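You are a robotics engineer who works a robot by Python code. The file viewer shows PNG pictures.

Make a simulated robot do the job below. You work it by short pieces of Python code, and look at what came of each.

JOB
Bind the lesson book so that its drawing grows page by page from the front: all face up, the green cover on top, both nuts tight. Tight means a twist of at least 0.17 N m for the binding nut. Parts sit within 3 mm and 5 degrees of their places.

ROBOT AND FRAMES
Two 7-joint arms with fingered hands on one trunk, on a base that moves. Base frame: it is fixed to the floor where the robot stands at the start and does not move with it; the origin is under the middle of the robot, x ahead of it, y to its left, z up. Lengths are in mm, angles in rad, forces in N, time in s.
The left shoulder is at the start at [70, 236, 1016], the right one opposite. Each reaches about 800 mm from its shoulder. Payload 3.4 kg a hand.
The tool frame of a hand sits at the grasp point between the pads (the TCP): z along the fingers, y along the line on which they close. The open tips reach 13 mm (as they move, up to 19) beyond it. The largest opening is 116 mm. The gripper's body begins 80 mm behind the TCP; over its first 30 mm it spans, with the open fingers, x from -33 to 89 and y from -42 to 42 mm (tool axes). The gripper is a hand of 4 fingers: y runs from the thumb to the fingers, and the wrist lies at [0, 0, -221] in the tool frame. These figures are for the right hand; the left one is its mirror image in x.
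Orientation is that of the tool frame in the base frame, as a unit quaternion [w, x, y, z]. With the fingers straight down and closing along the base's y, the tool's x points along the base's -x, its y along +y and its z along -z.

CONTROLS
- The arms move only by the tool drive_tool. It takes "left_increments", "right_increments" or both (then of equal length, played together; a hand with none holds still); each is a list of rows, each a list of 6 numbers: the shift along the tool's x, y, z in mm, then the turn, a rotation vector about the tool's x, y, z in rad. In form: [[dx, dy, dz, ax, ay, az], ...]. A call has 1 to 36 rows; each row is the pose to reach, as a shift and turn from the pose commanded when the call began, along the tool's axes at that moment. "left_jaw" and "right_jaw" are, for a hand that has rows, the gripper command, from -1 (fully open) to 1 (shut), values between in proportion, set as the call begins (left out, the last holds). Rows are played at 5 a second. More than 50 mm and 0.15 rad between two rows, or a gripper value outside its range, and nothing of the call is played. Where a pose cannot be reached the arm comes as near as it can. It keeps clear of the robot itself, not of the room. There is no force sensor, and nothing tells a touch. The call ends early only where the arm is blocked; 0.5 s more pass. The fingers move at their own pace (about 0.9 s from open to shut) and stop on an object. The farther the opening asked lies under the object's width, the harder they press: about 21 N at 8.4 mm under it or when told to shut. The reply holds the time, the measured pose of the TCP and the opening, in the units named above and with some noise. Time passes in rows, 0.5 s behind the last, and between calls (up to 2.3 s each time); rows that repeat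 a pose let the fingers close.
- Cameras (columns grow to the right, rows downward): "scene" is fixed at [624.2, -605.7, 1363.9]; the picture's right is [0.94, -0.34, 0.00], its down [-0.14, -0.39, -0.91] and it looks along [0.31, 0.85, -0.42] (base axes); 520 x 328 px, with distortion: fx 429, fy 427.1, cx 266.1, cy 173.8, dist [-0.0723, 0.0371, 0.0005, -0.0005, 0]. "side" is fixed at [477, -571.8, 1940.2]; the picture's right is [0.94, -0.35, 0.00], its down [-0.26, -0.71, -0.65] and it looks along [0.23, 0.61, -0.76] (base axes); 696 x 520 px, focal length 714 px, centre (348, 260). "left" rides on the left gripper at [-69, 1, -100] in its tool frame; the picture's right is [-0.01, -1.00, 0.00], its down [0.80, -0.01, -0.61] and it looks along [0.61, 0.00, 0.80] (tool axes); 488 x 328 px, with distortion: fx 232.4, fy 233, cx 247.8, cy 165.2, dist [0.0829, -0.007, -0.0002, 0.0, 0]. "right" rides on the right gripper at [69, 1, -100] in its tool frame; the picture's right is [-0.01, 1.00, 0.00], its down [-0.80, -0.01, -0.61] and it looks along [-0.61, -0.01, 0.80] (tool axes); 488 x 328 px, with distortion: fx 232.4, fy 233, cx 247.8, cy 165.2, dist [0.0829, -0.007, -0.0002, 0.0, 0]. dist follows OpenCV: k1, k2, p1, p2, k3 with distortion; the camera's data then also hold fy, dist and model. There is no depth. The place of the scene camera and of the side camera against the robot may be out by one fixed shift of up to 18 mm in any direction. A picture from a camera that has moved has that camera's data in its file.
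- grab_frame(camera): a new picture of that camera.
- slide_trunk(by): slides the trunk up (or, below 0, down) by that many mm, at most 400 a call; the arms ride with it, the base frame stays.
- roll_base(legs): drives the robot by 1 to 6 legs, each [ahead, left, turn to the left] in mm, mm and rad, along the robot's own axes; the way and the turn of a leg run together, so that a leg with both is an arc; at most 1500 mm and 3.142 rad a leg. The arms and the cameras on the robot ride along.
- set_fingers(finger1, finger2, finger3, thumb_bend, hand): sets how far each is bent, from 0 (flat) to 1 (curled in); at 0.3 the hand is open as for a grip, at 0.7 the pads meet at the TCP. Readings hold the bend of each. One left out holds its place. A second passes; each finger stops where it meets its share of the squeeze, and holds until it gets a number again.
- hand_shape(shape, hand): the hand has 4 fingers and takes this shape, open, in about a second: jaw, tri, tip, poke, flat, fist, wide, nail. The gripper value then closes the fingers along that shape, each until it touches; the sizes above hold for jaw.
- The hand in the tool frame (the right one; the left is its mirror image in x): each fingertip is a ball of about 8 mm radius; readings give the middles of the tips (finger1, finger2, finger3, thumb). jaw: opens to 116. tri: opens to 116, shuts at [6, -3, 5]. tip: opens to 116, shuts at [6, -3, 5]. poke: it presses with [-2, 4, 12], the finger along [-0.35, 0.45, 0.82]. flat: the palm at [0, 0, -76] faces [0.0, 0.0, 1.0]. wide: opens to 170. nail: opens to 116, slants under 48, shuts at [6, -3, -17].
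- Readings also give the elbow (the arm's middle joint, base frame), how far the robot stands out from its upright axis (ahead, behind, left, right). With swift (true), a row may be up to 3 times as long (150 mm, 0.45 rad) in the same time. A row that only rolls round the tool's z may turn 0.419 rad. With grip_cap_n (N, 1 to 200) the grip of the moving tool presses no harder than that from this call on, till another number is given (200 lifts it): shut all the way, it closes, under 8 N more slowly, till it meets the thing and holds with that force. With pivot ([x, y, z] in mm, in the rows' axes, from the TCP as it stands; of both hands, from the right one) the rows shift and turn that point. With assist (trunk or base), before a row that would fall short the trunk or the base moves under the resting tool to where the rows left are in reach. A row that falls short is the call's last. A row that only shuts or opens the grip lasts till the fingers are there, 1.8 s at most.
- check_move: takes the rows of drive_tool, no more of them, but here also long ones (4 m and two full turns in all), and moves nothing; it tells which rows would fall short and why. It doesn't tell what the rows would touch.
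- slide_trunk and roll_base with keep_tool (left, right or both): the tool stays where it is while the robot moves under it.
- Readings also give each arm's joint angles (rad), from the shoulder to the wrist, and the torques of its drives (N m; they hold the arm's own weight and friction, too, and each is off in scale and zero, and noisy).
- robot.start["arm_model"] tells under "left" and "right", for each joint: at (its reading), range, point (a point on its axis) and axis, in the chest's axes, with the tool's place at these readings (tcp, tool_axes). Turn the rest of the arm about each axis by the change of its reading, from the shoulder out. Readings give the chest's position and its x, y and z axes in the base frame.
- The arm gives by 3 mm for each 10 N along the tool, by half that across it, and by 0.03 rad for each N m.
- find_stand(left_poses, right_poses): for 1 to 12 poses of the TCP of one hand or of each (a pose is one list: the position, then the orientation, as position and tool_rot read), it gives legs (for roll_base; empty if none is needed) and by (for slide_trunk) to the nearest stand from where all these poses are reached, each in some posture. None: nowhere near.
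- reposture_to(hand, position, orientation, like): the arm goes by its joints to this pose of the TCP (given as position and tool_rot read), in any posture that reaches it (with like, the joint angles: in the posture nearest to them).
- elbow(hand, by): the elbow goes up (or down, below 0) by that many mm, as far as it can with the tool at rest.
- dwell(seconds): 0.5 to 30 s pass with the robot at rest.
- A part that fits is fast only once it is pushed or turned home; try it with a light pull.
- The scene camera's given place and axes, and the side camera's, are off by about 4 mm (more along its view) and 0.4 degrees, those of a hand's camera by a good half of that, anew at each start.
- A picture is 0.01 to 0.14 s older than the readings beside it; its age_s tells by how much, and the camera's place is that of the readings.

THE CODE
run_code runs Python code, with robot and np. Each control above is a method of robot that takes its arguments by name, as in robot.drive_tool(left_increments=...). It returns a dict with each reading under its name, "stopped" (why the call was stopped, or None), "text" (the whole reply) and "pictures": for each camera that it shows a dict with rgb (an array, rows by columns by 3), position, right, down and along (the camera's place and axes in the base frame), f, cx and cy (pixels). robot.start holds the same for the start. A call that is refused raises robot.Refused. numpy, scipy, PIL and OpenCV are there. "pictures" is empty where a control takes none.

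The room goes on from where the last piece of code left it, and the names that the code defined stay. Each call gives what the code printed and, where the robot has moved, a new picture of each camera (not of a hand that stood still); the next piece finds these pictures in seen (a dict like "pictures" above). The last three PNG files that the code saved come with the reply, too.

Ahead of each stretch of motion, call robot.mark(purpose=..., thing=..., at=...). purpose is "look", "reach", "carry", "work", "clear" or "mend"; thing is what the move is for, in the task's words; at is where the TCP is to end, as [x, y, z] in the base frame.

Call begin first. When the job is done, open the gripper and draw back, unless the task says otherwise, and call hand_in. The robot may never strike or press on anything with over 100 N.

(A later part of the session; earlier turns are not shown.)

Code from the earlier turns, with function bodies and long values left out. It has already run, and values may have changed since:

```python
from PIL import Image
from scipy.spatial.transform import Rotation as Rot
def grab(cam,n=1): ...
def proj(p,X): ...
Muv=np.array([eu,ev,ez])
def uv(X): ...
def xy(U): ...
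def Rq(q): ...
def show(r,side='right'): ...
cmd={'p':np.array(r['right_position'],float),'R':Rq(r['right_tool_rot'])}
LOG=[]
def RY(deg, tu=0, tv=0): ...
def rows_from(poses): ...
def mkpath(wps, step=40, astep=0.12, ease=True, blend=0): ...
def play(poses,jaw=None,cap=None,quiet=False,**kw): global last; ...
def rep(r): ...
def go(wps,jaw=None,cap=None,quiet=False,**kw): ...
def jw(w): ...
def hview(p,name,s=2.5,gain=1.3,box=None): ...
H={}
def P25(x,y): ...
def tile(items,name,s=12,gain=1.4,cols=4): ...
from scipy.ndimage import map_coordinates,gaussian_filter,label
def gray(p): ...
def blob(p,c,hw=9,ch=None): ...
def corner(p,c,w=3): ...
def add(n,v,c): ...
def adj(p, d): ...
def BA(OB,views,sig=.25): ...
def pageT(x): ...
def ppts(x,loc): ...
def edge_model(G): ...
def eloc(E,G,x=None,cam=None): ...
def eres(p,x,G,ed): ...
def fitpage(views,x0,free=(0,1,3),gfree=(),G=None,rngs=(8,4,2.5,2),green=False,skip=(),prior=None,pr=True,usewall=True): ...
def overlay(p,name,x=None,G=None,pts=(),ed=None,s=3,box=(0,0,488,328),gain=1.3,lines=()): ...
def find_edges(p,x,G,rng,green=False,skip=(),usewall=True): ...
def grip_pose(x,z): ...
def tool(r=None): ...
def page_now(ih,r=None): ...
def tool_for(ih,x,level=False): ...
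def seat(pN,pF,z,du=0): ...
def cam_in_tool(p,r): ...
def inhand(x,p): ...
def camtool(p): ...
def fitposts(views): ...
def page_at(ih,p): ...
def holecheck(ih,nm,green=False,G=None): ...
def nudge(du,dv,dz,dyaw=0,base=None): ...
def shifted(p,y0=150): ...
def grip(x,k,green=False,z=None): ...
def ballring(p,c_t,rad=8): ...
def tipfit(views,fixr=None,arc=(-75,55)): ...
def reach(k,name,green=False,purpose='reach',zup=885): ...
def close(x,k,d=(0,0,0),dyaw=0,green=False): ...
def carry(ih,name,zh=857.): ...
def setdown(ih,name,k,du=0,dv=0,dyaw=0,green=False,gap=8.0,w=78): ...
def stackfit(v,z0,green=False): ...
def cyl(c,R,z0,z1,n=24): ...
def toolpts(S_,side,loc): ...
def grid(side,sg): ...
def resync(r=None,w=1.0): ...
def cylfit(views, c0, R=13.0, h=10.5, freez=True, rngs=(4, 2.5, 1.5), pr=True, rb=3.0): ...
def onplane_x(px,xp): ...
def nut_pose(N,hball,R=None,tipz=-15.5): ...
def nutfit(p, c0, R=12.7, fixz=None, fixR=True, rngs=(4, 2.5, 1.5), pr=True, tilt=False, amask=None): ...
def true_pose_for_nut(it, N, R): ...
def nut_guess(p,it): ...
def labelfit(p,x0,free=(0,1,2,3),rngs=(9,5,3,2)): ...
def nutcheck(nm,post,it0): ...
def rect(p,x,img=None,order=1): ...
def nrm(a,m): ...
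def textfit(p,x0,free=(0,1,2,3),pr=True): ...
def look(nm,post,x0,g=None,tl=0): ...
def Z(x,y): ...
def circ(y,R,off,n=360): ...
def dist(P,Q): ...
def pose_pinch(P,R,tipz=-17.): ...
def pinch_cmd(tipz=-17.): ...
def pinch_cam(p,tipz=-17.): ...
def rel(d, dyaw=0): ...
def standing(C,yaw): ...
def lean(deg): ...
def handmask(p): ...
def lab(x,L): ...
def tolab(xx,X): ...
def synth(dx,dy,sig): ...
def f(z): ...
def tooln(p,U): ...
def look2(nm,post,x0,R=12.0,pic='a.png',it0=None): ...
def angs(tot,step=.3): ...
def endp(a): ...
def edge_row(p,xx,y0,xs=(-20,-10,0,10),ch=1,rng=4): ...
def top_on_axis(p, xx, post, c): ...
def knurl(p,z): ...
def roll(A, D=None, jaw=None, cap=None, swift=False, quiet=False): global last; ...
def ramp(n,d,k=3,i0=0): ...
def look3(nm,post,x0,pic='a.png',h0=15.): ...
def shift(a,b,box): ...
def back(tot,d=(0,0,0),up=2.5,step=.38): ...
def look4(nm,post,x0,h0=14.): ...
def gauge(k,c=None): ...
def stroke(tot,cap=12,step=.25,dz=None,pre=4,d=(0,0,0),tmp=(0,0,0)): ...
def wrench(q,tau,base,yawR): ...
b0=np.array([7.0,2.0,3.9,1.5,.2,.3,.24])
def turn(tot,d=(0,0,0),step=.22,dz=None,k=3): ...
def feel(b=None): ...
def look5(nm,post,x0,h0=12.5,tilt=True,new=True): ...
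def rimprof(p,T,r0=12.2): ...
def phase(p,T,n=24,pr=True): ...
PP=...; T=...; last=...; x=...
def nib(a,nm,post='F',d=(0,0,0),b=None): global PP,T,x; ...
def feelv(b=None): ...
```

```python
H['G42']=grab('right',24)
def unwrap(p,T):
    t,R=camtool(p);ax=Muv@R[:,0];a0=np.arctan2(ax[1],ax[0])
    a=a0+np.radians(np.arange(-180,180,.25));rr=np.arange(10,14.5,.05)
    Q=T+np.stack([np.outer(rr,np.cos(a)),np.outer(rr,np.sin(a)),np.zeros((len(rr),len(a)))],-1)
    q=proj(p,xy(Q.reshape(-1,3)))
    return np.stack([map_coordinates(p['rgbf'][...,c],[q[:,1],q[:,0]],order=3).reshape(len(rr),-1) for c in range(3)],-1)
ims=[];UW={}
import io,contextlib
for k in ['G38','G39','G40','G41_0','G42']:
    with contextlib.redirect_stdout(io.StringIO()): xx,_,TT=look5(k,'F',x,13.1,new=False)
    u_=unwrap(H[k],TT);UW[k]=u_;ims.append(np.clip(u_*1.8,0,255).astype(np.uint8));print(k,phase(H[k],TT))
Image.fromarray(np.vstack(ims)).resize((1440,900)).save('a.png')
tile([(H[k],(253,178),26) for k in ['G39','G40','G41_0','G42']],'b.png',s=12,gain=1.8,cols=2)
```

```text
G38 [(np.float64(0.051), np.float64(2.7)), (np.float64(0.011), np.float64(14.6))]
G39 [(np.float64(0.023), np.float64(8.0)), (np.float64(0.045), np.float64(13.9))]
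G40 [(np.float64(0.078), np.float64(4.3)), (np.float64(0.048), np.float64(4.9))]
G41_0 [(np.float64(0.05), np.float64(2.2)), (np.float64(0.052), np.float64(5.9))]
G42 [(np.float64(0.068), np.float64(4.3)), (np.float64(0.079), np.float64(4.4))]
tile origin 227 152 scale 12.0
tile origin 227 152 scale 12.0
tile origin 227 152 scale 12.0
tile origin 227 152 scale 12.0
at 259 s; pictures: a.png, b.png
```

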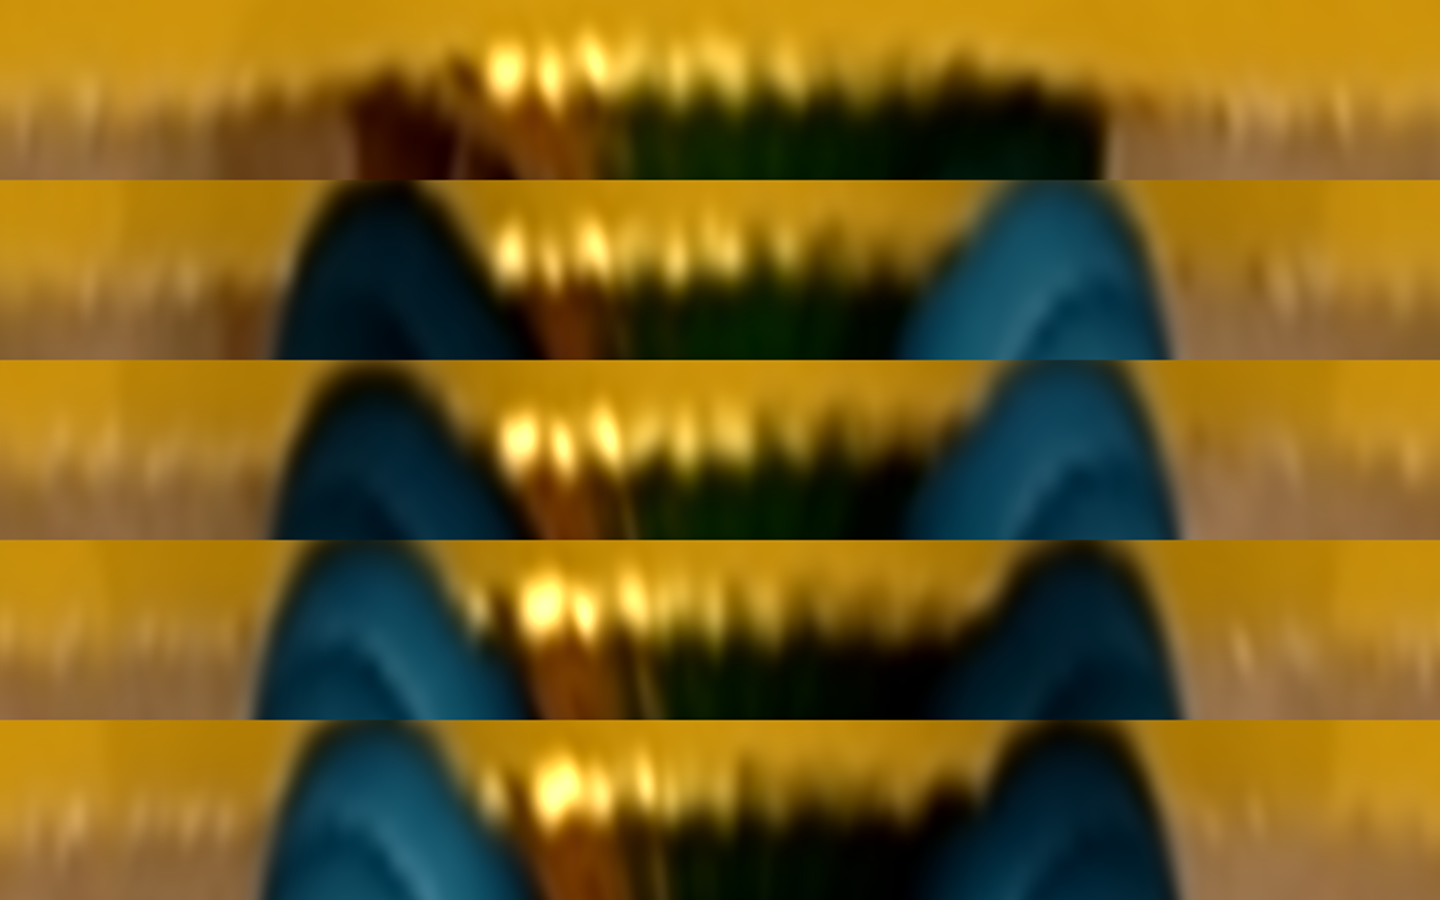

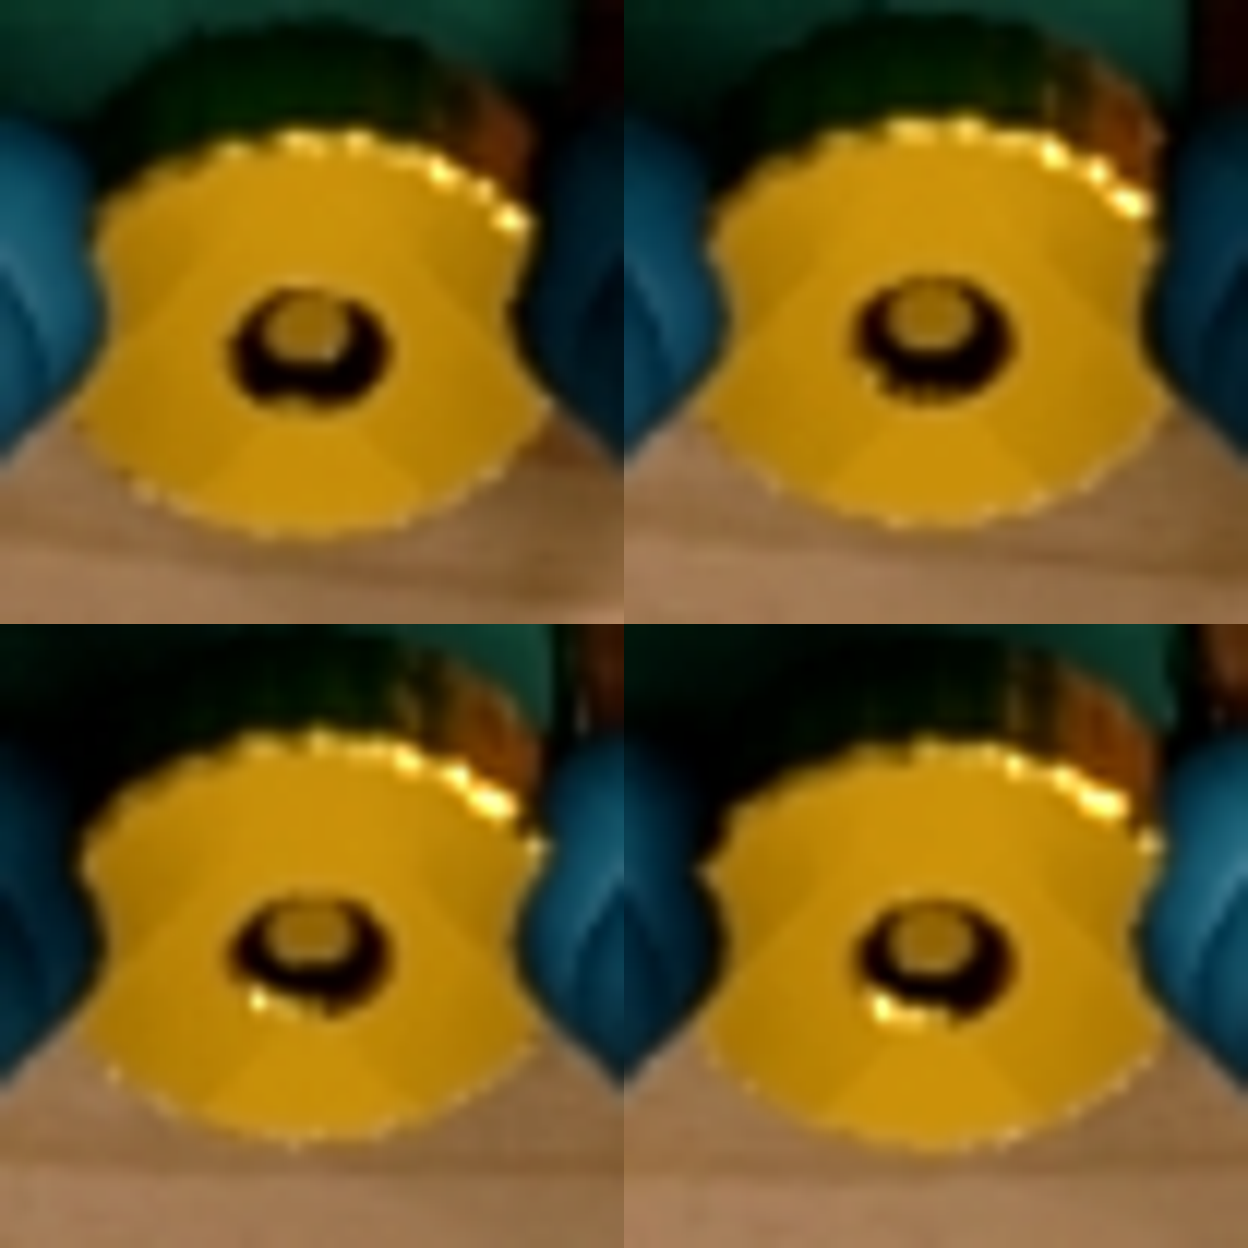

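```python
for i in range(3):
    last=robot.dwell(seconds=.5); rep(last); feel()
x,PP,T=look5('G43','F',x,13.1)
print({k:v for k,v in robot.start.items() if k not in('pictures','arm_model','text')}.keys())
print(robot.start['text'][:3000])
```

```text
t 259.6 stop None [] | uvz [615.45 707.79 855.  ] err [ 0.12 -1.23  0.37] rerr [ 0.34 -0.01  0.35] w 3.6 elbow [ 889.  579. 1123.]
    q [1.23, 1.124, -1.573, 2.327, 1.253, -1.457, -0.166] tau [6.12, 2.04, 3.51, 2.27, 0.52, 0.51, 0.33] chest z 1171.6
force, twist on nut [-1.41 -1.18 -0.95 -0.11]
t 260.1 stop None [] | uvz [615.45 707.79 855.  ] err [ 0.12 -1.23  0.37] rerr [ 0.34 -0.01  0.35] w 3.6 elbow [ 889.  579. 1123.]
    q [1.23, 1.124, -1.573, 2.327, 1.253, -1.457, -0.166] tau [6.39, 2.91, 3.67, 1.92, 0.43, 0.51, 0.25] chest z 1171.6
force, twist on nut [-0.97 -0.64 -0.95 -0.03]
t 260.6 stop None [] | uvz [615.45 707.79 855.  ] err [ 0.12 -1.23  0.37] rerr [ 0.34 -0.01  0.35] w 3.6 elbow [ 889.  579. 1123.]
    q [1.23, 1.124, -1.573, 2.327, 1.253, -1.457, -0.166] tau [6.39, 2.04, 3.91, 1.99, 0.44, 0.48, 0.35] chest z 1171.6
force, twist on nut [-1.15 -0.82 -0.19 -0.13]
text fit [634.76 668.49 842.79   0.61   0.31  -0.33] res 0.040 seen 0.60
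top over cover if on axis 14.06 lat [ 0.4  -0.07] R 12.361331599627071 | at h0: nut top in tool [-18.45   0.63  -0.38] | pinch - nut top [ 0.81  0.64 -5.38]
dict_keys(['stopped', 'time_s', 'left_position', 'left_tool_rot', 'left_width', 'left_shape', 'left_bend', 'left_fingertips', 'left_joint angles', 'left_joint torques', 'left_elbow', 'right_position', 'right_tool_rot', 'right_width', 'right_shape', 'right_bend', 'right_fingertips', 'right_joint angles', 'right_joint torques', 'right_elbow', 'trunk travel left (down, up)', 'robot x, y, heading', 'stands out', 'chest position', 'chest axes'])
time_s: 0.0
left_position: [426.0, 393.4, 1134.0]
left_tool_rot: [-0.001, 0.001, 1.0, -0.002]
left_width: 115.9
left_shape: jaw
left_bend: [0.3, 0.3, 0.3, 0.3]
left_fingertips: [[-19.6, 65.9, 4.8], [19.1, 65.7, 4.8], [19.2, -65.7, 4.6], [-18.6, -65.9, 5.2]]
left_joint angles: [2.834, 0.75, -2.482, 1.154, -0.885, 2.011, -1.422]
left_joint torques: [7.65, -5.83, 4.26, -2.89, -0.03, -0.05, -0.01]
left_elbow: [155.2, 411.1, 1213.5]
right_position: [469.0, -53.7, 1049.0]
right_tool_rot: [0.0, 0.0, 1.0, -0.001]
right_width: 115.9
right_shape: jaw
right_bend: [0.3, 0.3, 0.3, 0.3]
right_fingertips: [[18.3, 65.2, 4.5], [-18.7, 66.0, 4.3], [-18.8, -65.6, 5.3], [19.0, -65.7, 5.0]]
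right_joint angles: [2.0, 0.265, -1.346, 1.227, 1.876, -2.011, -0.494]
right_joint torques: [11.72, 1.82, 4.14, -1.23, 0.18, 0.31, 0.17]
right_elbow: [313.0, -281.8, 1134.6]
trunk travel left (down, up): [-523.0, 417.0]
robot x, y, heading: [-0.8, 1.8, -0.003]
stands out: [522.0, 263.0, 486.0, 351.0]
chest position: [3.0, 2.1, 1014.9]
chest axes: [[1.0, 0.0, -0.0026], [0.0, 1.0, -0.001], [0.0026, 0.001, 1.0]]
at 261 s; pictures: scene, side, a.png
```

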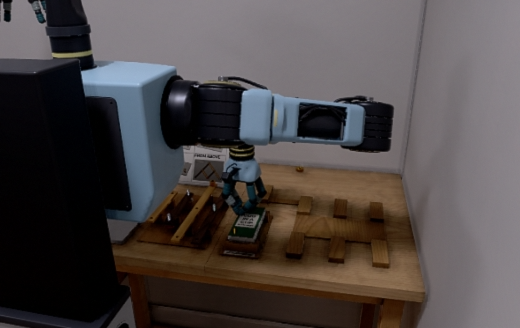

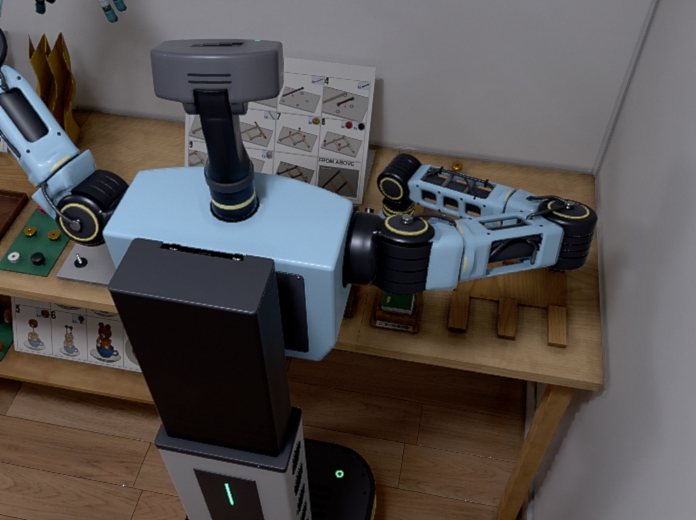

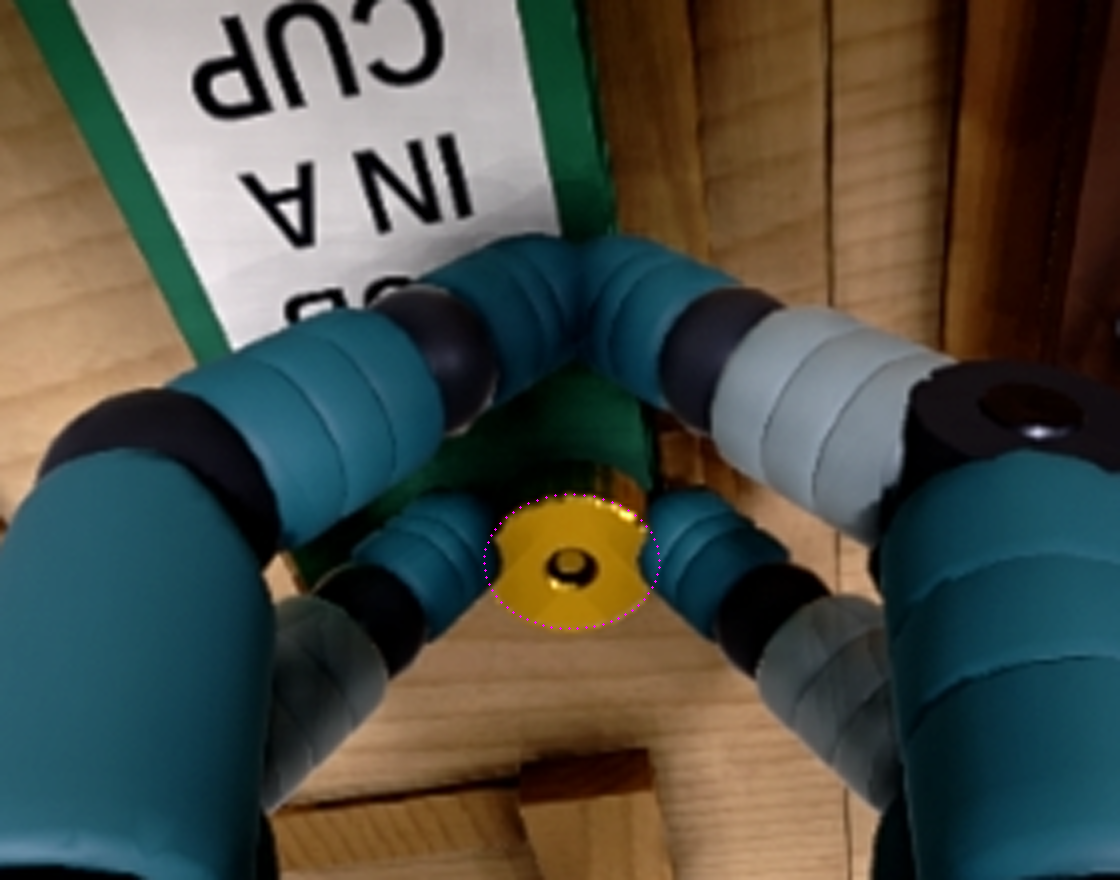

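```python
nib(-.07,'G44')
def strips(keys,post='F',name='b.png'):
    ims=[]
    for k in keys:
        with contextlib.redirect_stdout(io.StringIO()): xx,_,TT=look5(k,post,x,13.1,new=False)
        u_=unwrap(H[k],TT);UW[k]=u_;ims.append(np.clip(u_*1.8,0,255).astype(np.uint8))
    Image.fromarray(np.vstack(ims)).resize((1440,150*len(keys))).save(name)
    def sig(k):
        s=UW[k][20:70,:,1].mean(0);return (s-gaussian_filter(s,25))
    for a,b in zip(keys[:-1],keys[1:]):
        A,B=sig(a),sig(b);cs=[np.corrcoef(A[520:860],B[520+j:860+j])[0,1] for j in range(-30,31)];j=int(np.argmax(cs))-30
        Ra,Rb=camtool(H[a])[1],camtool(H[b])[1];da=np.degrees(Rot.from_matrix(Ra.T@Rb).as_rotvec()[2])
        print(a,b,'hand turned cw %.1f deg, knurl slid %.1f deg (corr %.2f)'%(da,j*.25,max(cs)))
strips(['G40','G41_0','G42','G43','G44'])
```

```text
t 261.4 stop None ["right joints allow a turn about the tool's z of: [3.316, -2.793]"] | uvz [616.05 707.58 855.  ] err [-0.62 -1.27  0.36] rerr [ 0.39 -0.18 -0.12] w 3.6 elbow [ 889.  579. 1123.]
    q [1.23, 1.126, -1.574, 2.328, 1.251, -1.457, -0.229] tau [6.25, 2.42, 3.86, 2.45, 0.24, 0.46, 0.12] chest z 1171.6
[[18.9, 5.7, 4.5], [-19.2, 16.9, 4.2], [-19.0, -16.1, 4.0], [18.9, -3.3, 4.3]]
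force, twist on nut [-0.76 -0.26 -0.49  0.11]
text fit [634.44 668.56 841.88   0.87   0.31  -0.42] res 0.041 seen 0.59
top over cover if on axis 14.06 lat [ 0.62 -0.07] R 12.235014739890325 | at h0: nut top in tool [-18.6    0.36  -0.25] | pinch - nut top [ 0.48  0.58 -5.24]
G40 G41_0 hand turned cw 5.6 deg, knurl slid 6.8 deg (corr 0.88)
G41_0 G42 hand turned cw 3.4 deg, knurl slid 3.0 deg (corr 0.93)
G42 G43 hand turned cw 0.1 deg, knurl slid 0.8 deg (corr 0.99)
G43 G44 hand turned cw -3.7 deg, knurl slid -4.5 deg (corr 0.93)
at 261 s; pictures: scene, right, side, a.png, b.png
```

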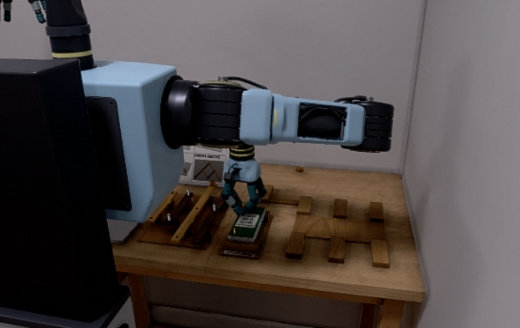

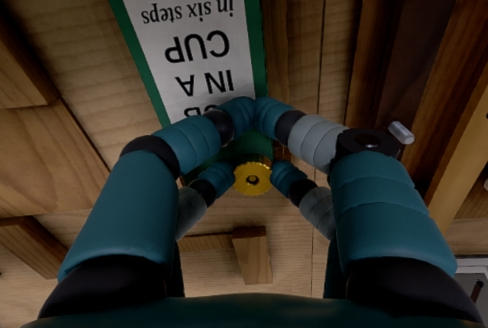

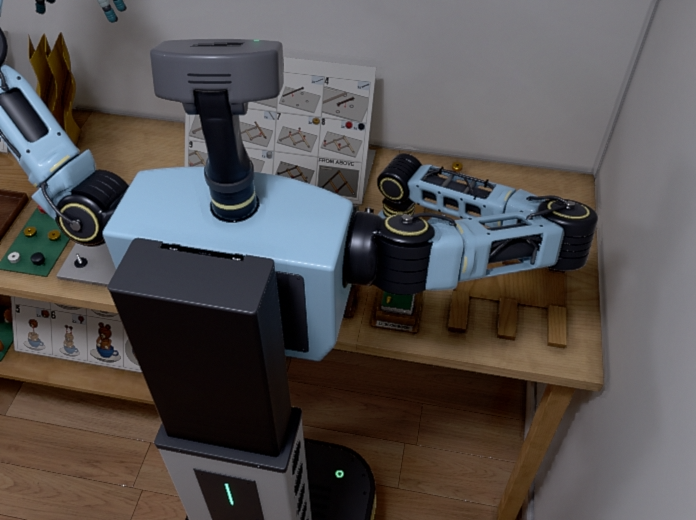

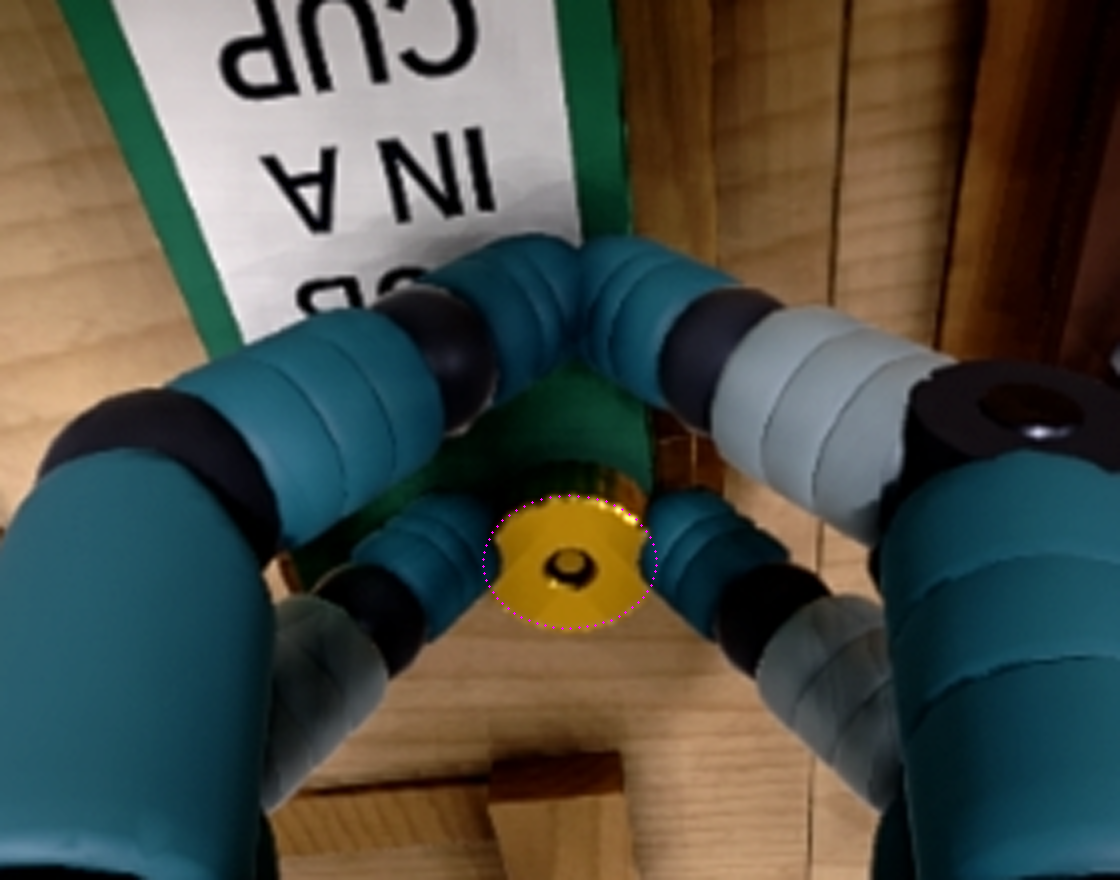

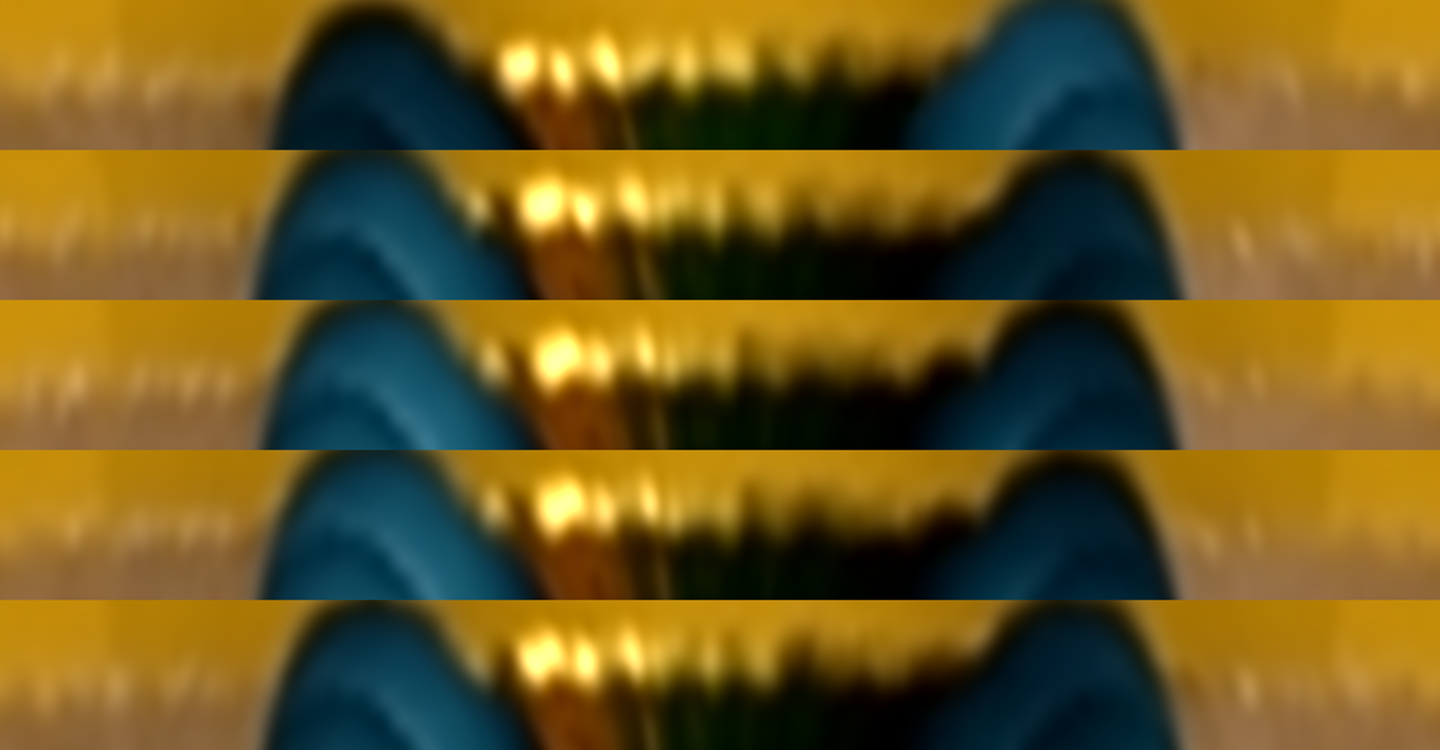

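```python
robot.mark(purpose='work',thing='binding nut',at=endp(.6))
roll([.3,.6],swift=True); feel()
x,PP,T=look5('G45','F',x,13.1)
strips(['G44','G45'])
```

```text
t 262.5 stop None ["right joints allow a turn about the tool's z of: [2.618, -3.316]"] | uvz [603.04 709.35 856.  ] err [-3.07 -3.82  1.47] rerr [0.11 0.11 0.06] w 2.9 elbow [ 884.  591. 1118.]
    q [1.216, 1.077, -1.555, 2.307, 1.253, -1.47, 0.394] tau [8.73, 4.72, 5.14, -1.1, -1.96, -0.43, 0.24] chest z 1173.1
[[18.4, 5.7, 4.1], [-18.7, 12.4, 2.5], [-18.5, -9.3, 1.6], [19.1, -1.4, 2.8]]
force, twist on nut [ 6.59  8.52 -1.22 -0.01]
text fit [657.89 665.79 807.02   1.14  -6.48  -3.72] res 0.139 seen 0.66
Traceback (most recent call last):
  File "code144", line 3, in <module>
    x,PP,T=look5('G45','F',x,13.1)
           ~~~~~^^^^^^^^^^^^^^^^^^
  File "code130", line 6, in look5
    z,it,M=nutfit(p,g0,R=12.2,fixz=g0[2],fixR=False,tilt=False,rngs=(7,5,4,2.5,1.5),pr=False)
           ~~~~~~^^^^^^^^^^^^^^^^^^^^^^^^^^^^^^^^^^^^^^^^^^^^^^^^^^^^^^^^^^^^^^^^^^^^^^^^^^^^
  File "code62", line 17, in nutfit
    if fm[int(q[1]),int(q[0])]:continue
       ~~^^^^^^^^^^^^^^^^^^^^^
IndexError: index 365 is out of bounds for axis 0 with size 328
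at 262 s; pictures: scene, right, side
```

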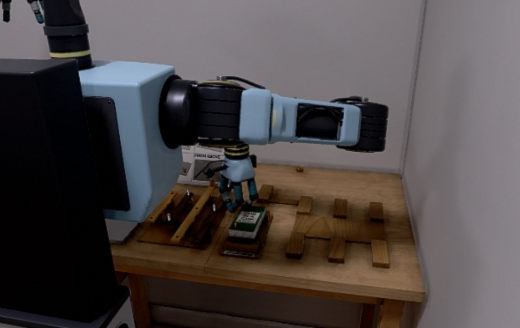

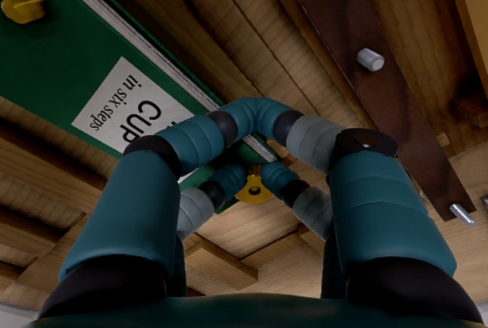

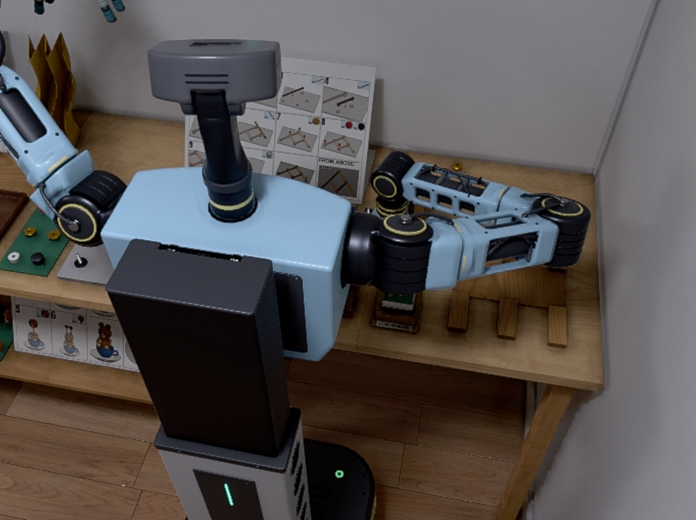

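```python
ps=grab('scene',16);H['G45s']=ps
tile([(H['G36s'],(240,220),42),(ps,(240,220),42)],'b.png',s=9,gain=2.0)
p=grab('right',8);H['G45']=p;hview(p,'a.png',s=3,gain=2.0)
for x0 in ([636,670,847,0,-4,2],[637,668,849,0,-5,4]): textfit(p,x0,free=(0,1,2,3,4,5))
```

```text
tile origin 198 178 scale 9.0
tile origin 198 178 scale 9.0
text fit [635.34 672.45 848.64   0.62  -6.77   0.03] res 0.045 seen 0.47
text fit [635.36 672.45 848.61   0.61  -6.8    0.  ] res 0.045 seen 0.48
at 262 s; pictures: b.png, a.png
```

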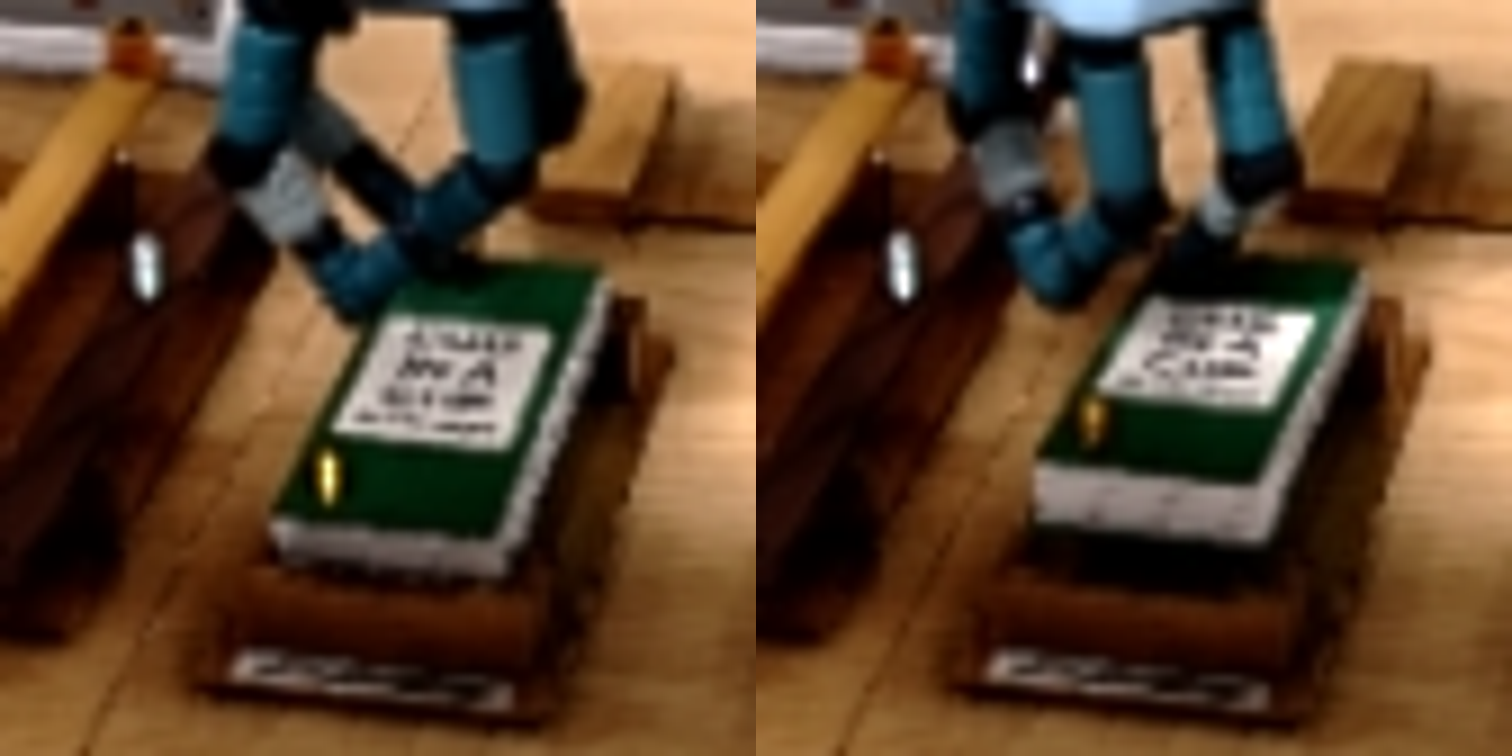

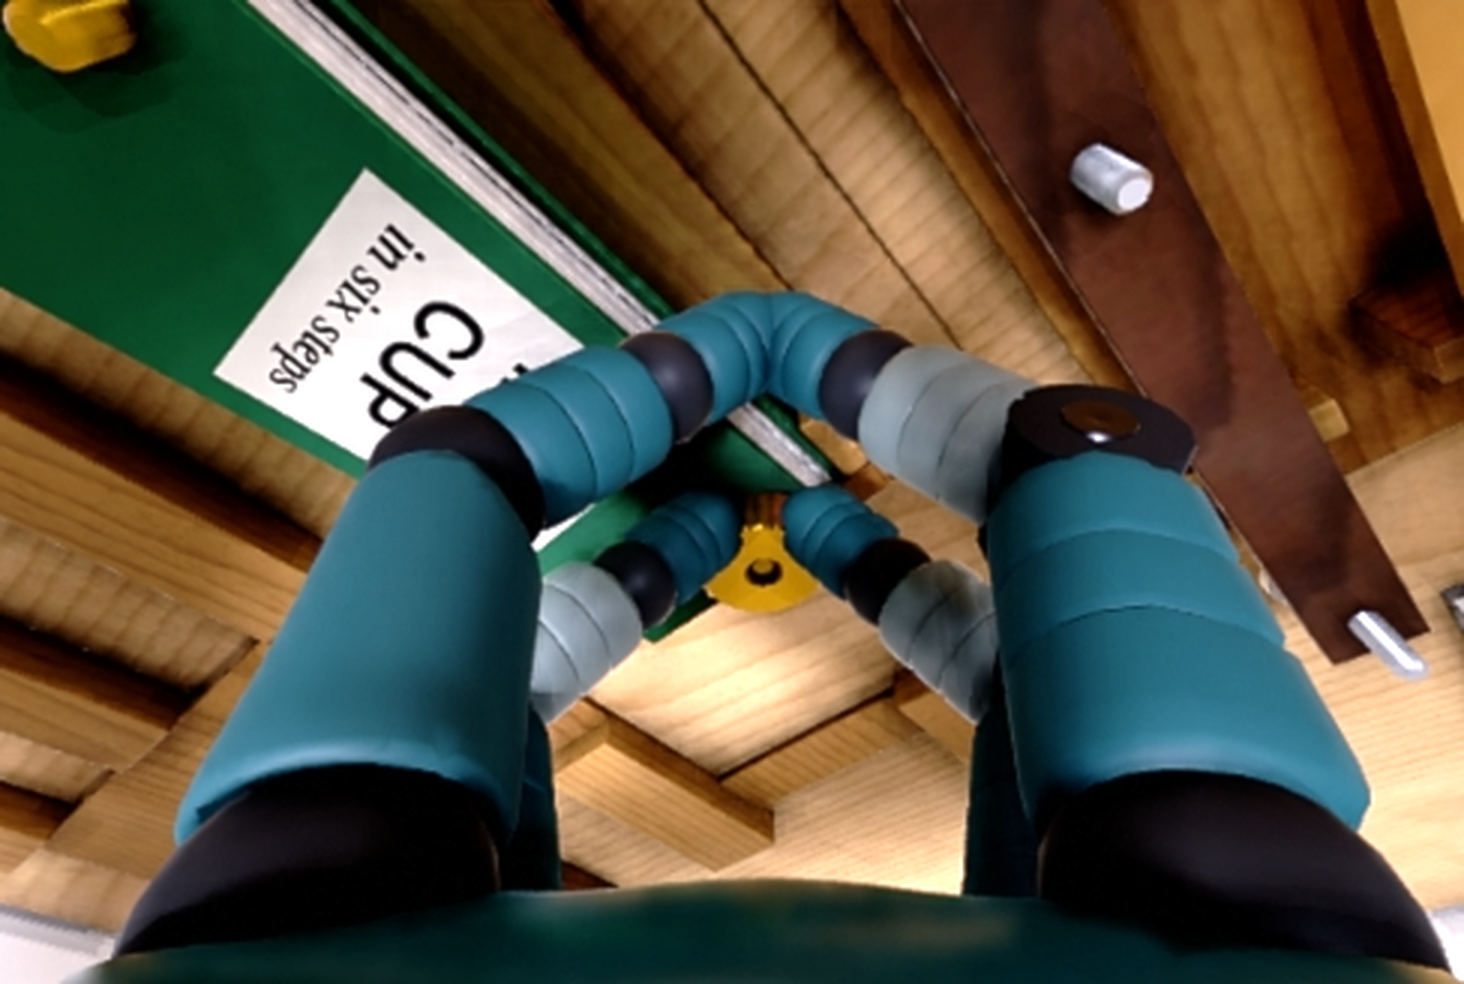

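```python
w=[nudge(-1.5,-2,.5),nudge(-3,-4,1),nudge(-4.5,-6,1.5),nudge(-6,-8,2.5),nudge(-7.5,-10,4),nudge(-9,-12,6),nudge(-10,-14,8)]
robot.mark(purpose='mend',thing='lesson book',at=[float(a) for a in w[-1][0]])
play(w,cap=6); print(last['right_fingertips']); feel()
p=H['G46']=grab('right',8); x,PP=textfit(p,[635,670,842.5,.5,0,0],free=(0,1,2,3,4,5))
ps=grab('scene',24);H['G46s']=ps
tile([(H['G36s'],(240,220),42),(ps,(240,220),42)],'b.png',s=9,gain=2.0)
seenf=None
for i,(p_,R_,r) in enumerate(LOG):
    f=r['right_fingertips']
    if r['right_shape']=='jaw' and 45<r['right_width']<60 and f!=seenf: print(i,r['time_s'],r['right_width'],f); seenf=f
```

```text
t 264.4 stop None ["right joints allow a turn about the tool's z of: [2.618, -3.491]"] | uvz [597.02 698.4  863.3 ] err [ 0.92 -0.77  0.77] rerr [ 0.44  0.08 -0.06] w 0.2 elbow [ 882.  591. 1119.]
    q [1.218, 1.07, -1.546, 2.361, 1.251, -1.494, 0.454] tau [7.41, 2.4, 3.94, 2.29, 0.34, 0.18, 0.24] chest z 1171.5
[[18.9, 6.3, 5.6], [-19.1, 7.9, 2.0], [-19.5, -6.0, 1.5], [19.4, -3.2, 3.7]]
force, twist on nut [ 0.31 -1.13  2.27  0.02]
text fit [634.49 669.3  842.37   0.95   0.37  -0.72] res 0.060 seen 0.41
tile origin 198 178 scale 9.0
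tile origin 198 178 scale 9.0
4 15.6 53.6 [[19.2, 36.9, 3.4], [-18.8, 36.1, 5.3], [-19.2, -35.0, 4.9], [18.5, -33.9, 5.1]]
5 17.6 52.4 [[19.3, 36.0, 4.8], [-18.8, 36.1, 5.3], [-19.2, -34.1, 4.5], [18.5, -33.1, 3.6]]
8 20.3 52.4 [[19.3, 36.0, 4.8], [-18.8, 36.1, 5.3], [-18.7, -34.2, 5.2], [18.5, -33.1, 3.6]]
12 27.0 54.9 [[19.5, 36.8, 3.9], [-19.2, 37.3, 4.6], [-18.9, -34.8, 4.7], [19.0, -35.1, 4.7]]
15 34.4 53.3 [[19.2, 35.6, 3.8], [-19.0, 35.0, 4.1], [-19.7, -33.2, 3.9], [18.9, -34.0, 3.7]]
22 46.8 53.1 [[18.8, 36.8, 5.6], [-19.1, 35.0, 5.0], [-19.4, -33.5, 3.4], [18.3, -34.0, 3.8]]
23 50.6 52.6 [[18.8, 36.8, 5.6], [-19.1, 35.0, 5.0], [-19.4, -33.5, 3.4], [19.3, -33.1, 4.2]]
28 58.1 52.0 [[19.4, 36.9, 3.0], [-18.5, 35.9, 4.3], [-19.4, -33.2, 5.1], [19.1, -31.5, 3.4]]
33 69.4 52.6 [[18.5, 36.5, 4.1], [-19.9, 34.7, 3.4], [-18.9, -34.3, 5.2], [19.0, -33.3, 4.5]]
35 75.0 52.4 [[18.5, 36.5, 4.1], [-18.7, 35.9, 3.9], [-19.6, -33.1, 4.7], [19.0, -33.3, 4.5]]
38 80.8 52.7 [[18.5, 34.7, 5.3], [-18.5, 34.8, 3.9], [-18.5, -33.8, 3.8], [18.7, -33.9, 4.1]]
43 92.0 52.6 [[18.6, 35.6, 4.3], [-18.7, 35.6, 4.1], [-18.4, -32.3, 4.2], [19.0, -33.4, 4.1]]
at 264 s; pictures: scene, right, side, b.png
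```

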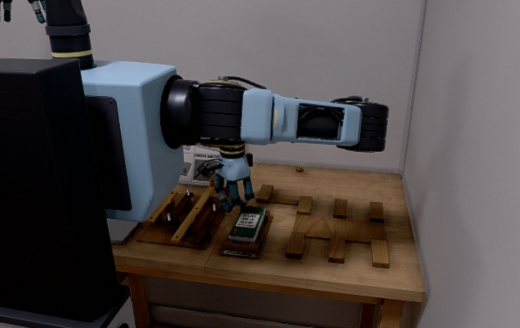

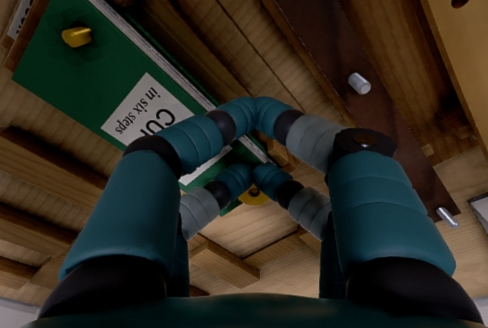

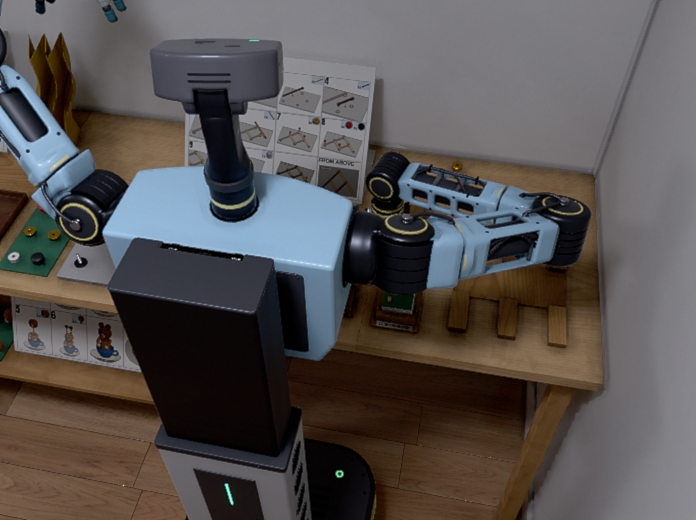

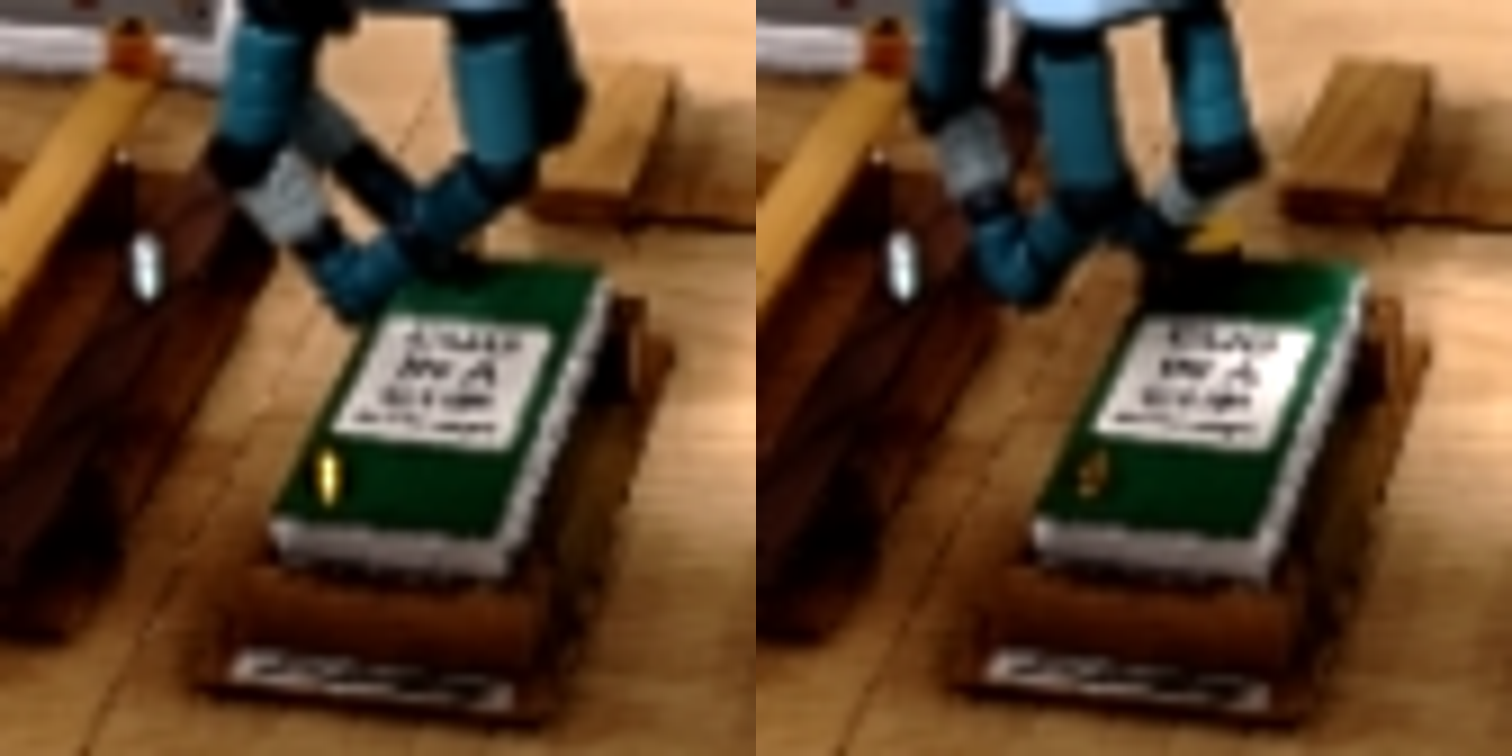

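```python
resync()
Rw=RY(2)
# earlier centred pose, from the pictures G38 (same heading)
t38,R38=camtool(H['G38']); x38=textfit(H['G38'],[634.6,667.1,842.3,.8,0,0],pr=False)[0]
Pt=uv(t38)+(np.array([634.6,667.6,842.2])-x38[:3])+[-.5,.3,2.0]; print(Pt,uv(cmd['p']))
up=uv(cmd['p'])+[0,0,6]
wp=mkpath([(up,cmd['R']),(Pt+[0,0,11],Rw),(Pt,Rw)],step=9,astep=.14,blend=4)
robot.mark(purpose='mend',thing='binding nut',at=[float(a) for a in wp[-1][0]])
play(wp,jaw=jw(34),cap=200); print(last['right_fingertips']); feel()
x,PP,T=look5('G47','F',[634.6,667.6,842.2,.7,0,0],13.1)
strips(['G37','G38','G47'])
```

```text
resync [597.02 698.12 863.65]
[621.05 708.46 857.4 ] [597.02 698.12 863.65]
t 266.6 stop None ["right joints allow a turn about the tool's z of: [3.491, -2.618]"] | uvz [622.06 708.15 855.8 ] err [ 1.01 -0.31 -1.6 ] rerr [-0.26  0.01  0.  ] w 34.5 elbow [ 894.  577. 1124.]
    q [1.223, 1.15, -1.566, 2.334, 1.251, -1.447, -0.398] tau [6.05, 2.37, 3.82, 2.01, 0.17, 0.3, 0.24] chest z 1171.5
[[18.7, 24.8, 4.7], [-18.3, 24.5, 4.5], [-19.7, -24.7, 3.2], [19.0, -24.4, 2.9]]
force, twist on nut [-0.02 -0.07 -1.    0.  ]
text fit [635.59 668.56 842.61   0.87   0.06  -0.43] res 0.045 seen 0.68
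top over cover if on axis 14.20 lat [0.87 0.05] R 12.368601004908763 | at h0: nut top in tool [-18.69   1.08   1.13] | pinch - nut top [ 1.07  0.58 -3.87]
G37 G38 hand turned cw -0.2 deg, knurl slid 0.0 deg (corr 0.98)
G38 G47 hand turned cw 0.2 deg, knurl slid -0.2 deg (corr 0.95)
at 267 s; pictures: scene, right, side, a.png, b.png
```

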